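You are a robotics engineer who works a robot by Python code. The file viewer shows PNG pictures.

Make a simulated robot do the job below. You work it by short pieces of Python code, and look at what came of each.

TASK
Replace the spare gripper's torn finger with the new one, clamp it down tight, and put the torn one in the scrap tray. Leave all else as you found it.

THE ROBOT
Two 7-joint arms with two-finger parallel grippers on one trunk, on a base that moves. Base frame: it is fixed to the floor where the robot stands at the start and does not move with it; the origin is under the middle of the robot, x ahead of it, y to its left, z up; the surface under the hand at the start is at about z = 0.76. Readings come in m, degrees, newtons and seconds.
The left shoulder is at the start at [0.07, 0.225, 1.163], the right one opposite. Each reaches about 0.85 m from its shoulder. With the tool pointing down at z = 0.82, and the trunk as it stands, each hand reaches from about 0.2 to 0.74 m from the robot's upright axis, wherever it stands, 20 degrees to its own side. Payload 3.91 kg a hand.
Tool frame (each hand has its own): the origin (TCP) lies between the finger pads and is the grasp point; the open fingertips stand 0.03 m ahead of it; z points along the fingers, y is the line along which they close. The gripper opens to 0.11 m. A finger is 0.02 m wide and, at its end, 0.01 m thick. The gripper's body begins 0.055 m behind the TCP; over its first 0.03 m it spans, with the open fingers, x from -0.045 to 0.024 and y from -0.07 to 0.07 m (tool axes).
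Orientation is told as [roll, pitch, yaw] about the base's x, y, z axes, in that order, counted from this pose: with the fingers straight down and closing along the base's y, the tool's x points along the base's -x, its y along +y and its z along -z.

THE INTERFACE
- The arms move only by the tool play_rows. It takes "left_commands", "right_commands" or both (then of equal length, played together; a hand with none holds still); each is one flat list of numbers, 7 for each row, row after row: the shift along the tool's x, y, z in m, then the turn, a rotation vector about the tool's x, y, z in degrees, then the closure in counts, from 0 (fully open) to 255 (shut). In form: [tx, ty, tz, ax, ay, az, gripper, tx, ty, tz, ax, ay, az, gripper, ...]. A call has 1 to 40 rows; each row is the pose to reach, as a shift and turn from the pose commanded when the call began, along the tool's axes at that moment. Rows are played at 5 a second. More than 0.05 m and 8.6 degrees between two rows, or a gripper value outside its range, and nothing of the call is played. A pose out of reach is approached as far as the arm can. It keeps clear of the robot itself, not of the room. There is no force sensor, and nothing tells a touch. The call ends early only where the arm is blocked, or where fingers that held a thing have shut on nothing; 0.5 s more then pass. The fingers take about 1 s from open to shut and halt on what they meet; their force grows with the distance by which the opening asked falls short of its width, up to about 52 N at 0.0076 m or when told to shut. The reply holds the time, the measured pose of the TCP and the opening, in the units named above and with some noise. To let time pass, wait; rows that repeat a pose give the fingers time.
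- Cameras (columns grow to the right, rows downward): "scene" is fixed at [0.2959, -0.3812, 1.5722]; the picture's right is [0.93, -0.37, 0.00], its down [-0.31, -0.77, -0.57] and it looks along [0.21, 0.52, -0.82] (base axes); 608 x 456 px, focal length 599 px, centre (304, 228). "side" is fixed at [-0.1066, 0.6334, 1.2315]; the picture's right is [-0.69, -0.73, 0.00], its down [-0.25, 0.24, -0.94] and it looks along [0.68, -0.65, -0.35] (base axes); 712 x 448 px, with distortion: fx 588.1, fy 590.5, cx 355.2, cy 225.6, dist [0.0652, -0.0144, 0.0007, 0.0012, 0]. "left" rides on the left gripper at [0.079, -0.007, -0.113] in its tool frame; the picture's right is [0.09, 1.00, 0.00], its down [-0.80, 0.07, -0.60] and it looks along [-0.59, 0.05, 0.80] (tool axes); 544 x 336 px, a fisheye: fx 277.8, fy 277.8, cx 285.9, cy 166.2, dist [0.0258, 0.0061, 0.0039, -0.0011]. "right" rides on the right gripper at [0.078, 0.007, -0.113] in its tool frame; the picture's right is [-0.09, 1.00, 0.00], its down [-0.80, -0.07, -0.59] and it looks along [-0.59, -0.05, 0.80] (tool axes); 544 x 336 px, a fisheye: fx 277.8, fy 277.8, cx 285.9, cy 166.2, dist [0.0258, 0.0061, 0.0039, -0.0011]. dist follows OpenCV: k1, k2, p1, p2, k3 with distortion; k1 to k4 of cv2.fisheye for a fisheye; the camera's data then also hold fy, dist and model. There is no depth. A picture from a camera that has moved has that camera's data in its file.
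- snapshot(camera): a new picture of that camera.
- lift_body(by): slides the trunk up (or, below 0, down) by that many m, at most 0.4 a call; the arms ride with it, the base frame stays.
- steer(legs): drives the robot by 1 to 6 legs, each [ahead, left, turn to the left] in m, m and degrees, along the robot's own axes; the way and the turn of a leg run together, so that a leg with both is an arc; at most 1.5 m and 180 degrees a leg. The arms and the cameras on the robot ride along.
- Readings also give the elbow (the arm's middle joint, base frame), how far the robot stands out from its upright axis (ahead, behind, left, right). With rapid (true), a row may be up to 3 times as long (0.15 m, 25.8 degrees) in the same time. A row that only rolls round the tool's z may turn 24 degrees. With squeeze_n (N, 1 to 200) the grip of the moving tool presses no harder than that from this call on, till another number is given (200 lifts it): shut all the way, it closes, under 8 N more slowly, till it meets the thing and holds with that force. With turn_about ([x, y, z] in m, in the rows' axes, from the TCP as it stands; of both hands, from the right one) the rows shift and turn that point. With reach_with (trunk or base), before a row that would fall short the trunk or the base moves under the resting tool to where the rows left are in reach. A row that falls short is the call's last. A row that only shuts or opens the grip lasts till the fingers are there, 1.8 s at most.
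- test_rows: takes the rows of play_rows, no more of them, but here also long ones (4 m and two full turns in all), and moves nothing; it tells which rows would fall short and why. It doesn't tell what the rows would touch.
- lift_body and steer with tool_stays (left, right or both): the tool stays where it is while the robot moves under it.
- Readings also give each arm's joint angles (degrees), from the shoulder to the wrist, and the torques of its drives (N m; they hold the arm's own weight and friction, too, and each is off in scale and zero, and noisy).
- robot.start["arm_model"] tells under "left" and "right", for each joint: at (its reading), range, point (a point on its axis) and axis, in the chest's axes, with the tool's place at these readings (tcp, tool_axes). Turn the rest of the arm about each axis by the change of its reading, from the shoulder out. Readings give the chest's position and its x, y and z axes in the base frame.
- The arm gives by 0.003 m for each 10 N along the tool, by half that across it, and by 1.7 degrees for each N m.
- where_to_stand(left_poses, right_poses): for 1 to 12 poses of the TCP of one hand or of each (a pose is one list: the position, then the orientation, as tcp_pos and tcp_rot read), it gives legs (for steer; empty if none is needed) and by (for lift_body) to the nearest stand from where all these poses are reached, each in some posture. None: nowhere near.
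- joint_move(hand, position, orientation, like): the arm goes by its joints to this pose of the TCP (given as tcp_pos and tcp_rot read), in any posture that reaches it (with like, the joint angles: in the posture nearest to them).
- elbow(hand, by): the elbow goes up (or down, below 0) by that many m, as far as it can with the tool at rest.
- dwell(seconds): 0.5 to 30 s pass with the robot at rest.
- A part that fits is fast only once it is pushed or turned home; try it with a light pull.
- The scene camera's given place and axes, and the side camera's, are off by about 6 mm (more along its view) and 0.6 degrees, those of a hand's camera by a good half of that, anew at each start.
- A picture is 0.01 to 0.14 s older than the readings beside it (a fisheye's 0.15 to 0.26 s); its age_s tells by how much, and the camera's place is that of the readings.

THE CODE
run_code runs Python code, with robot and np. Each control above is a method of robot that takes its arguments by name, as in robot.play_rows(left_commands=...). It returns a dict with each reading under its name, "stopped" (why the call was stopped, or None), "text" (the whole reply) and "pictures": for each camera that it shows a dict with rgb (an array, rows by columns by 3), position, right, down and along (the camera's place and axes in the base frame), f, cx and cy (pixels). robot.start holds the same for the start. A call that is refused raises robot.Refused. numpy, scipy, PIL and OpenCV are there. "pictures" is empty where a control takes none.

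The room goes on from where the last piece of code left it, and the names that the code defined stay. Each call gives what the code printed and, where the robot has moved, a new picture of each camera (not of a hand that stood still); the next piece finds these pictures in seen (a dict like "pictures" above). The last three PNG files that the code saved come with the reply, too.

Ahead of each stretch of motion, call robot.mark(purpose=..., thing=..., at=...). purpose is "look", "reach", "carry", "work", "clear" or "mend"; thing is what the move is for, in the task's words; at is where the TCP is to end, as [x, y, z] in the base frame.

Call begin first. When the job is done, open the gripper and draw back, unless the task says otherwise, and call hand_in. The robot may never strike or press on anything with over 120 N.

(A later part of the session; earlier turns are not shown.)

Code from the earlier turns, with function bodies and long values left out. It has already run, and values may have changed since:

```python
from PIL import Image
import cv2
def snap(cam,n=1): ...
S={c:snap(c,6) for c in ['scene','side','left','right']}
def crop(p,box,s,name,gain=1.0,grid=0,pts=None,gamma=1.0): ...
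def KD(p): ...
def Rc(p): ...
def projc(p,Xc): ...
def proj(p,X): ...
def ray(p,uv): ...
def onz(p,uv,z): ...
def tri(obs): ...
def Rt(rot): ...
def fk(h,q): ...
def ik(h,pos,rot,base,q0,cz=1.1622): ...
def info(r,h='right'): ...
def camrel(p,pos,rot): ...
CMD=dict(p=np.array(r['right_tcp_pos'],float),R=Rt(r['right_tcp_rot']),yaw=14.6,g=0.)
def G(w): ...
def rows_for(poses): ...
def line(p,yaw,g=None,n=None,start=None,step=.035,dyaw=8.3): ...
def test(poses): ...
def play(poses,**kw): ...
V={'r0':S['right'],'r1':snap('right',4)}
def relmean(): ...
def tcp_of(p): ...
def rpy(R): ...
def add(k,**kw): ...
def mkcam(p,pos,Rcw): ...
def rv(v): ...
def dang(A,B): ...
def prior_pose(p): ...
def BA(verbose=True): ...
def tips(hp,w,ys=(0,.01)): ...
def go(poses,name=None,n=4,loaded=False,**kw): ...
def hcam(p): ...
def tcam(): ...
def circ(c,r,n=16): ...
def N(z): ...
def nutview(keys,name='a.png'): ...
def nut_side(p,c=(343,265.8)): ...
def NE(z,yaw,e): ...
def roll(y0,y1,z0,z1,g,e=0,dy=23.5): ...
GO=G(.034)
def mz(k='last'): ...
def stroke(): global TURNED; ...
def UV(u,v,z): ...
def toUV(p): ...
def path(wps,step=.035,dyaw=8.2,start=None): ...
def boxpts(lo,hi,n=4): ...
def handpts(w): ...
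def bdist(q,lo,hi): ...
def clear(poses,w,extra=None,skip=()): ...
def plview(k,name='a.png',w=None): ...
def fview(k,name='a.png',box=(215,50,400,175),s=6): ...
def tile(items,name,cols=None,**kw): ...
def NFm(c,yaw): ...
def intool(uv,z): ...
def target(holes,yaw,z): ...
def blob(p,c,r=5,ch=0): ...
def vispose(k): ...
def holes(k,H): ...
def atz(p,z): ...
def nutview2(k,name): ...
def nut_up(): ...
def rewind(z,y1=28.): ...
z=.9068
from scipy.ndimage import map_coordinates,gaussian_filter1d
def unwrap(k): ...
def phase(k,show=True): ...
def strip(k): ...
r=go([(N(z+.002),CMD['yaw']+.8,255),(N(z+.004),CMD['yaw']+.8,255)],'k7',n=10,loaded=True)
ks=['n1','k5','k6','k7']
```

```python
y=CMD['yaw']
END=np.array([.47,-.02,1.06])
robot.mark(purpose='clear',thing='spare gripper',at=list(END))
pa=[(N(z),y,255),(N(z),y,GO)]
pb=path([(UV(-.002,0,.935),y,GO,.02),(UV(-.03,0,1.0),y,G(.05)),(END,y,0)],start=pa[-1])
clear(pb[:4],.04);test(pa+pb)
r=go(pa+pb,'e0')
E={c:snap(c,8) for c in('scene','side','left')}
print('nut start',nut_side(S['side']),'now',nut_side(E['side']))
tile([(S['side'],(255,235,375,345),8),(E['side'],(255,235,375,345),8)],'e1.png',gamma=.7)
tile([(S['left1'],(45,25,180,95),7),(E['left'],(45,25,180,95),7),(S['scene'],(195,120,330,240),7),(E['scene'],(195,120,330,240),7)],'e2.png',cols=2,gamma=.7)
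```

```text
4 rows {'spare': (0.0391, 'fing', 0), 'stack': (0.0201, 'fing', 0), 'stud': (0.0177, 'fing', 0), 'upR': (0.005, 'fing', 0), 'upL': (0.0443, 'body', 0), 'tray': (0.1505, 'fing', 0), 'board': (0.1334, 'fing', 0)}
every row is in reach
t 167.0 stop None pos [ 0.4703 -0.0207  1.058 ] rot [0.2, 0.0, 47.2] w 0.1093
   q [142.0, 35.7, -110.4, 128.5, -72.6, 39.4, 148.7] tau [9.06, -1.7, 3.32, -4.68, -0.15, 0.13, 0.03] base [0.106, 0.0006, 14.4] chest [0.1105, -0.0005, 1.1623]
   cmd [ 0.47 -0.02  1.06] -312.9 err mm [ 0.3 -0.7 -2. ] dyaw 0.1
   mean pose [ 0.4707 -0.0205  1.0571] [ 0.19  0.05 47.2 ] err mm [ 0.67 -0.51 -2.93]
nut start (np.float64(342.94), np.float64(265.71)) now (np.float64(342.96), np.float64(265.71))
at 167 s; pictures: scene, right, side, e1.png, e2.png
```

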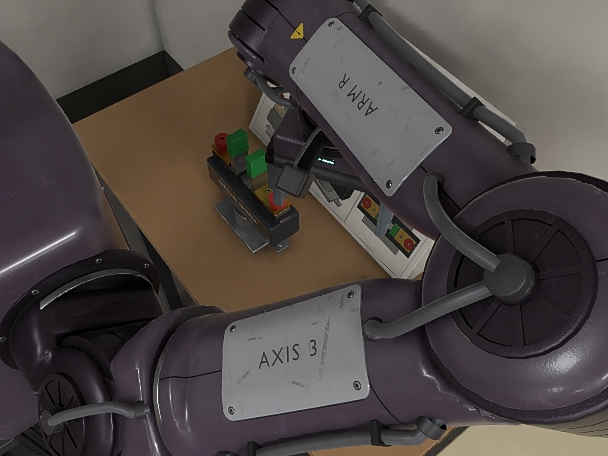

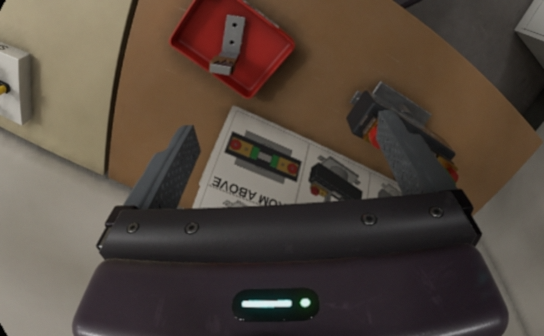

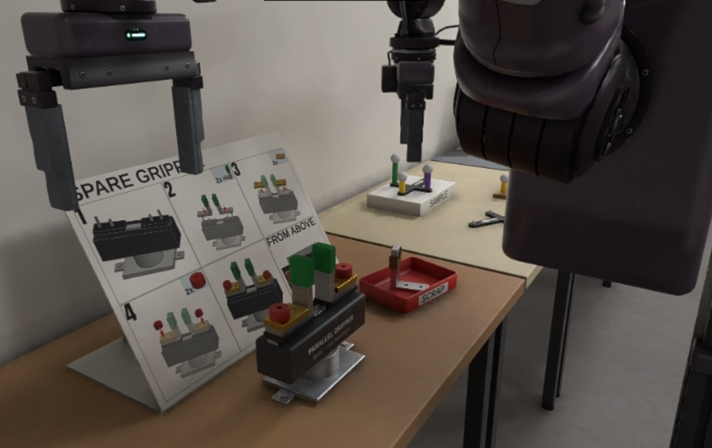

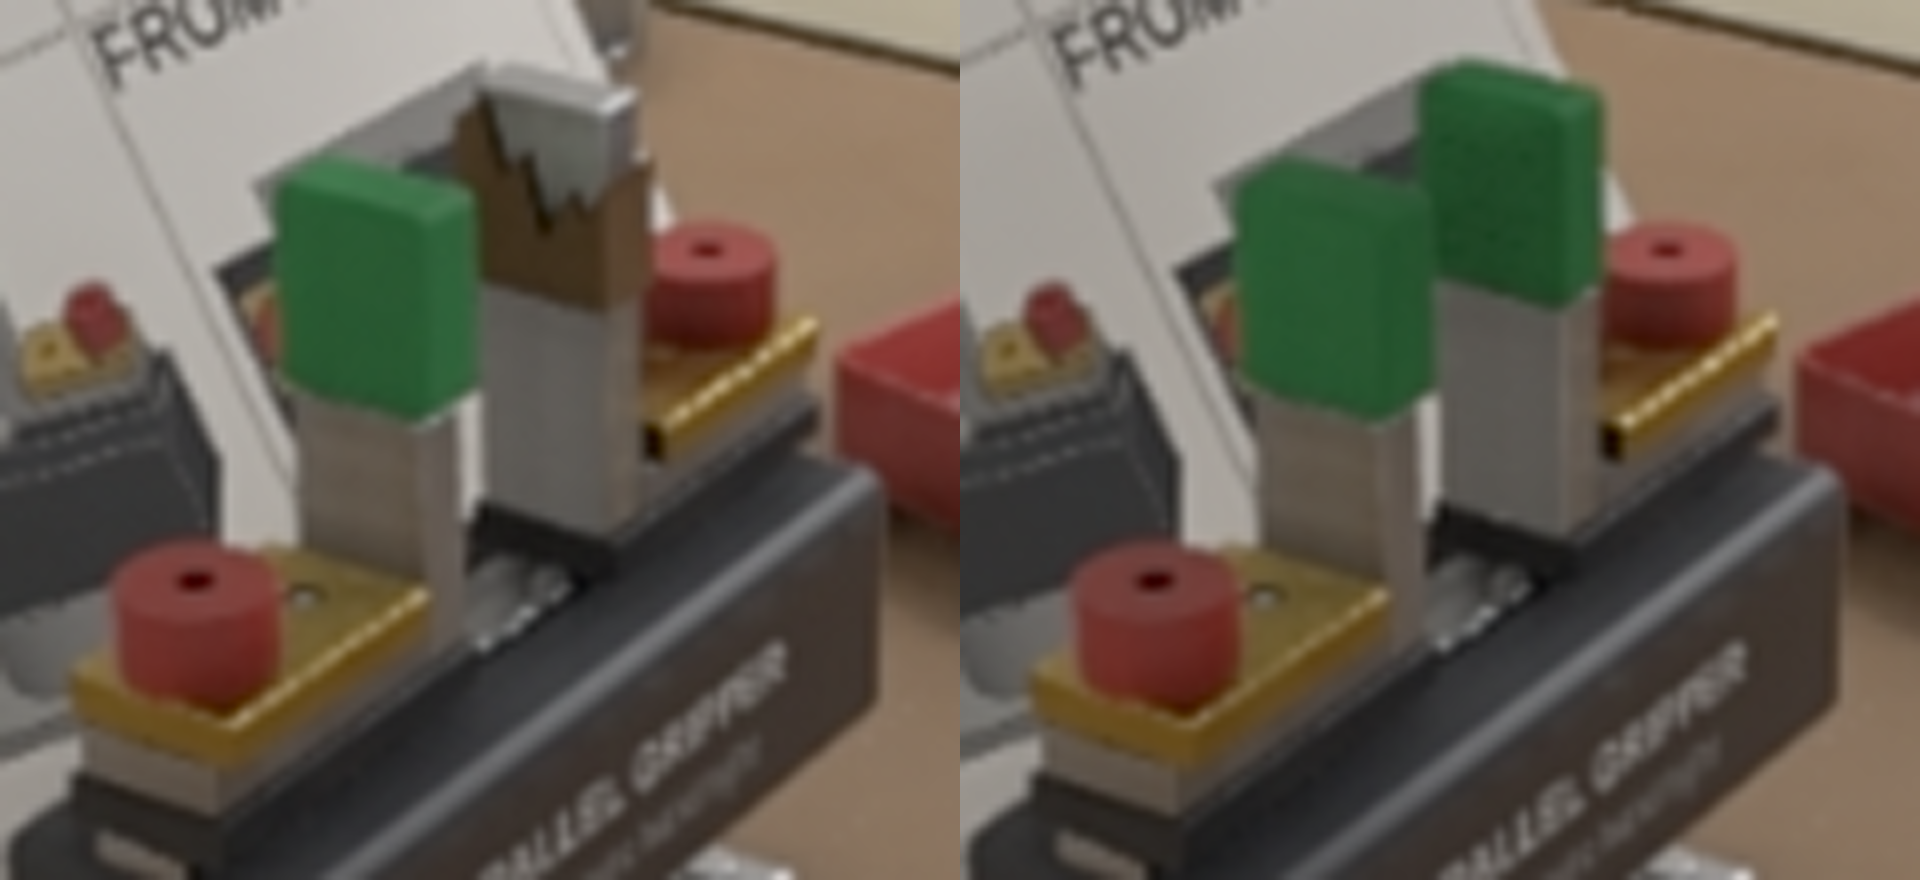

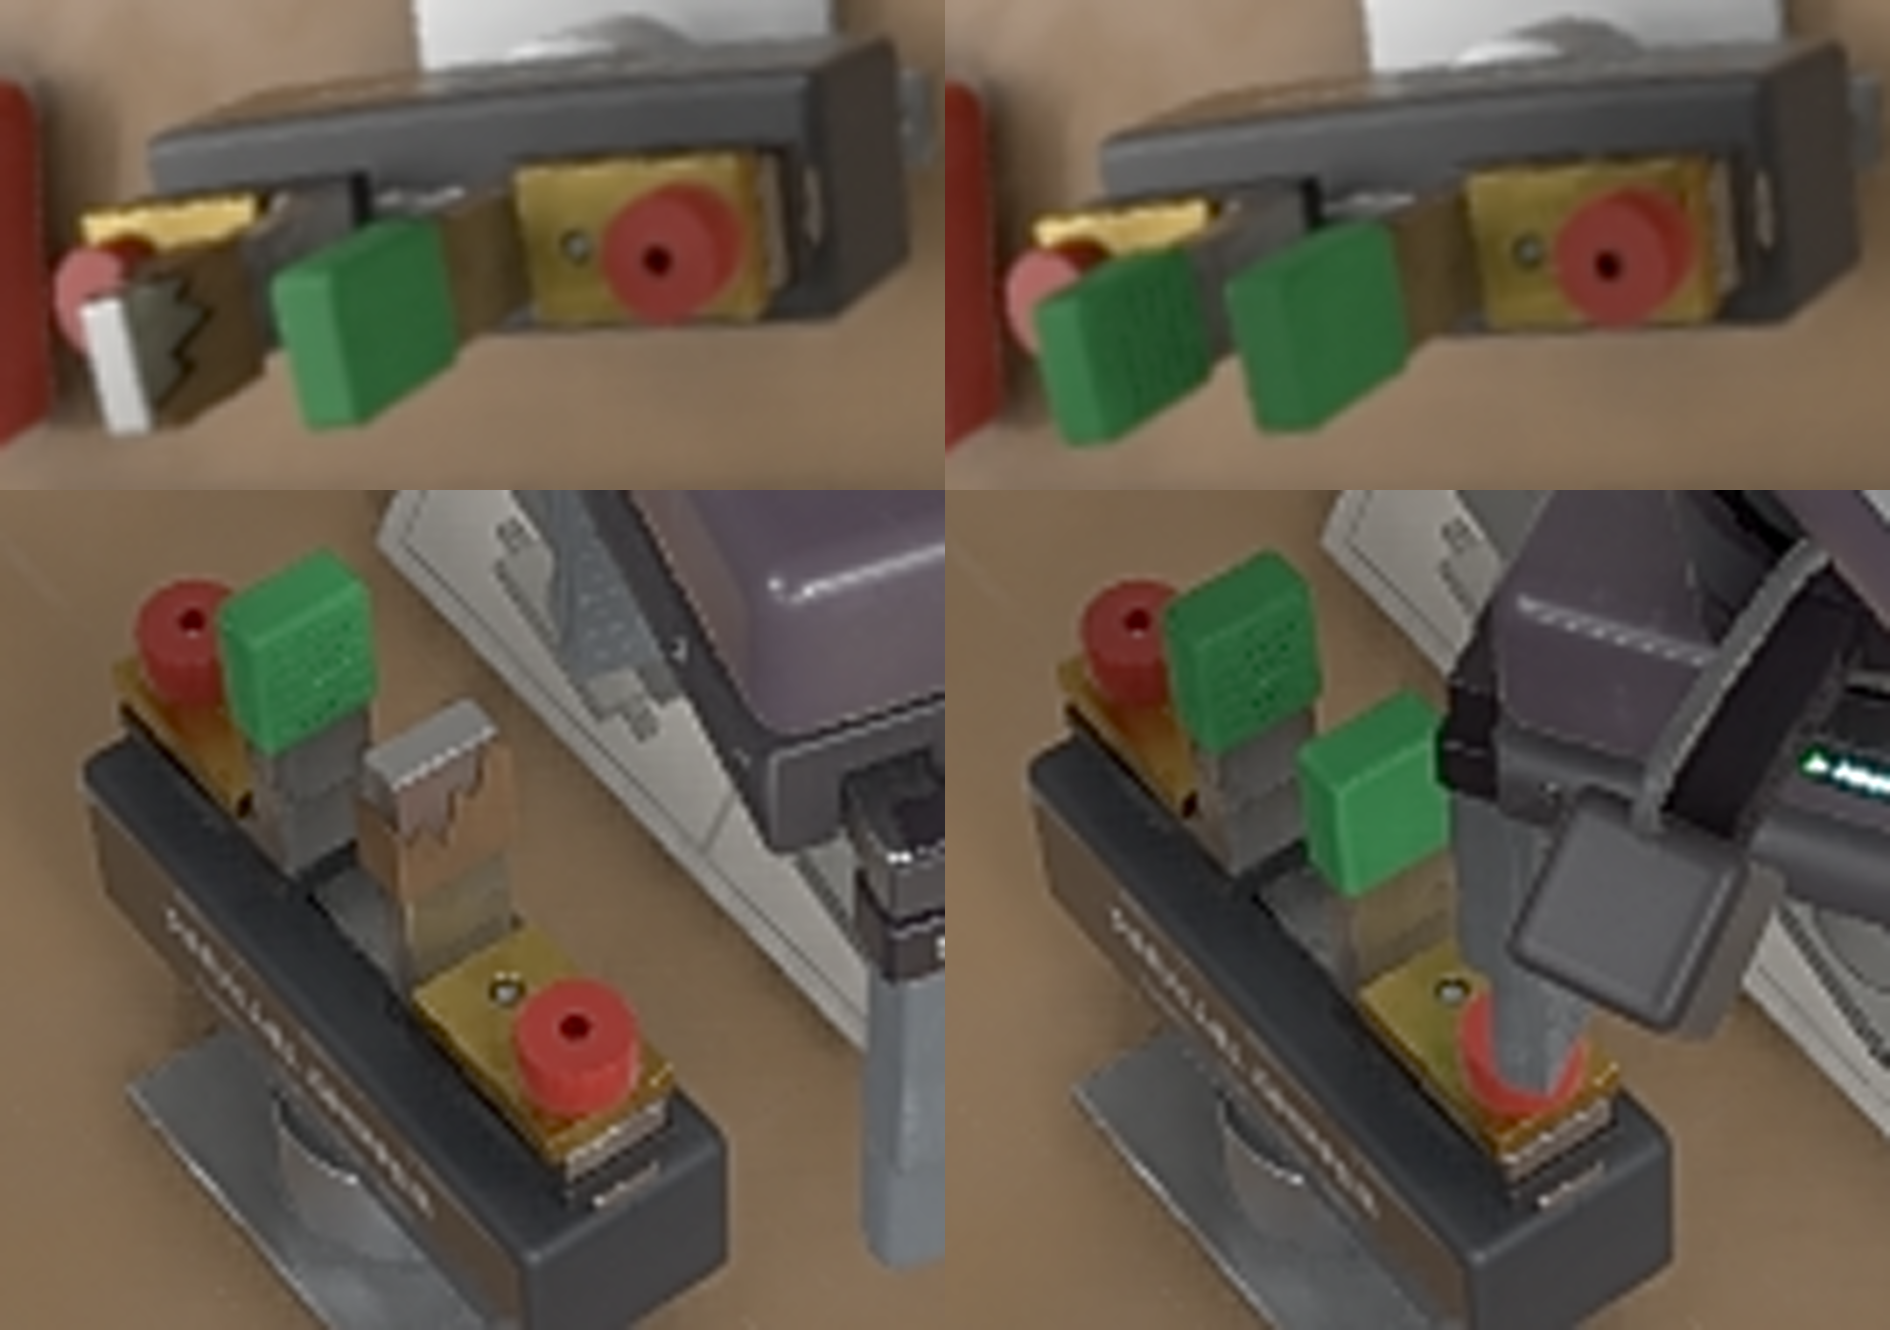

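Request:
hand_in()

```text
Handed in.
```

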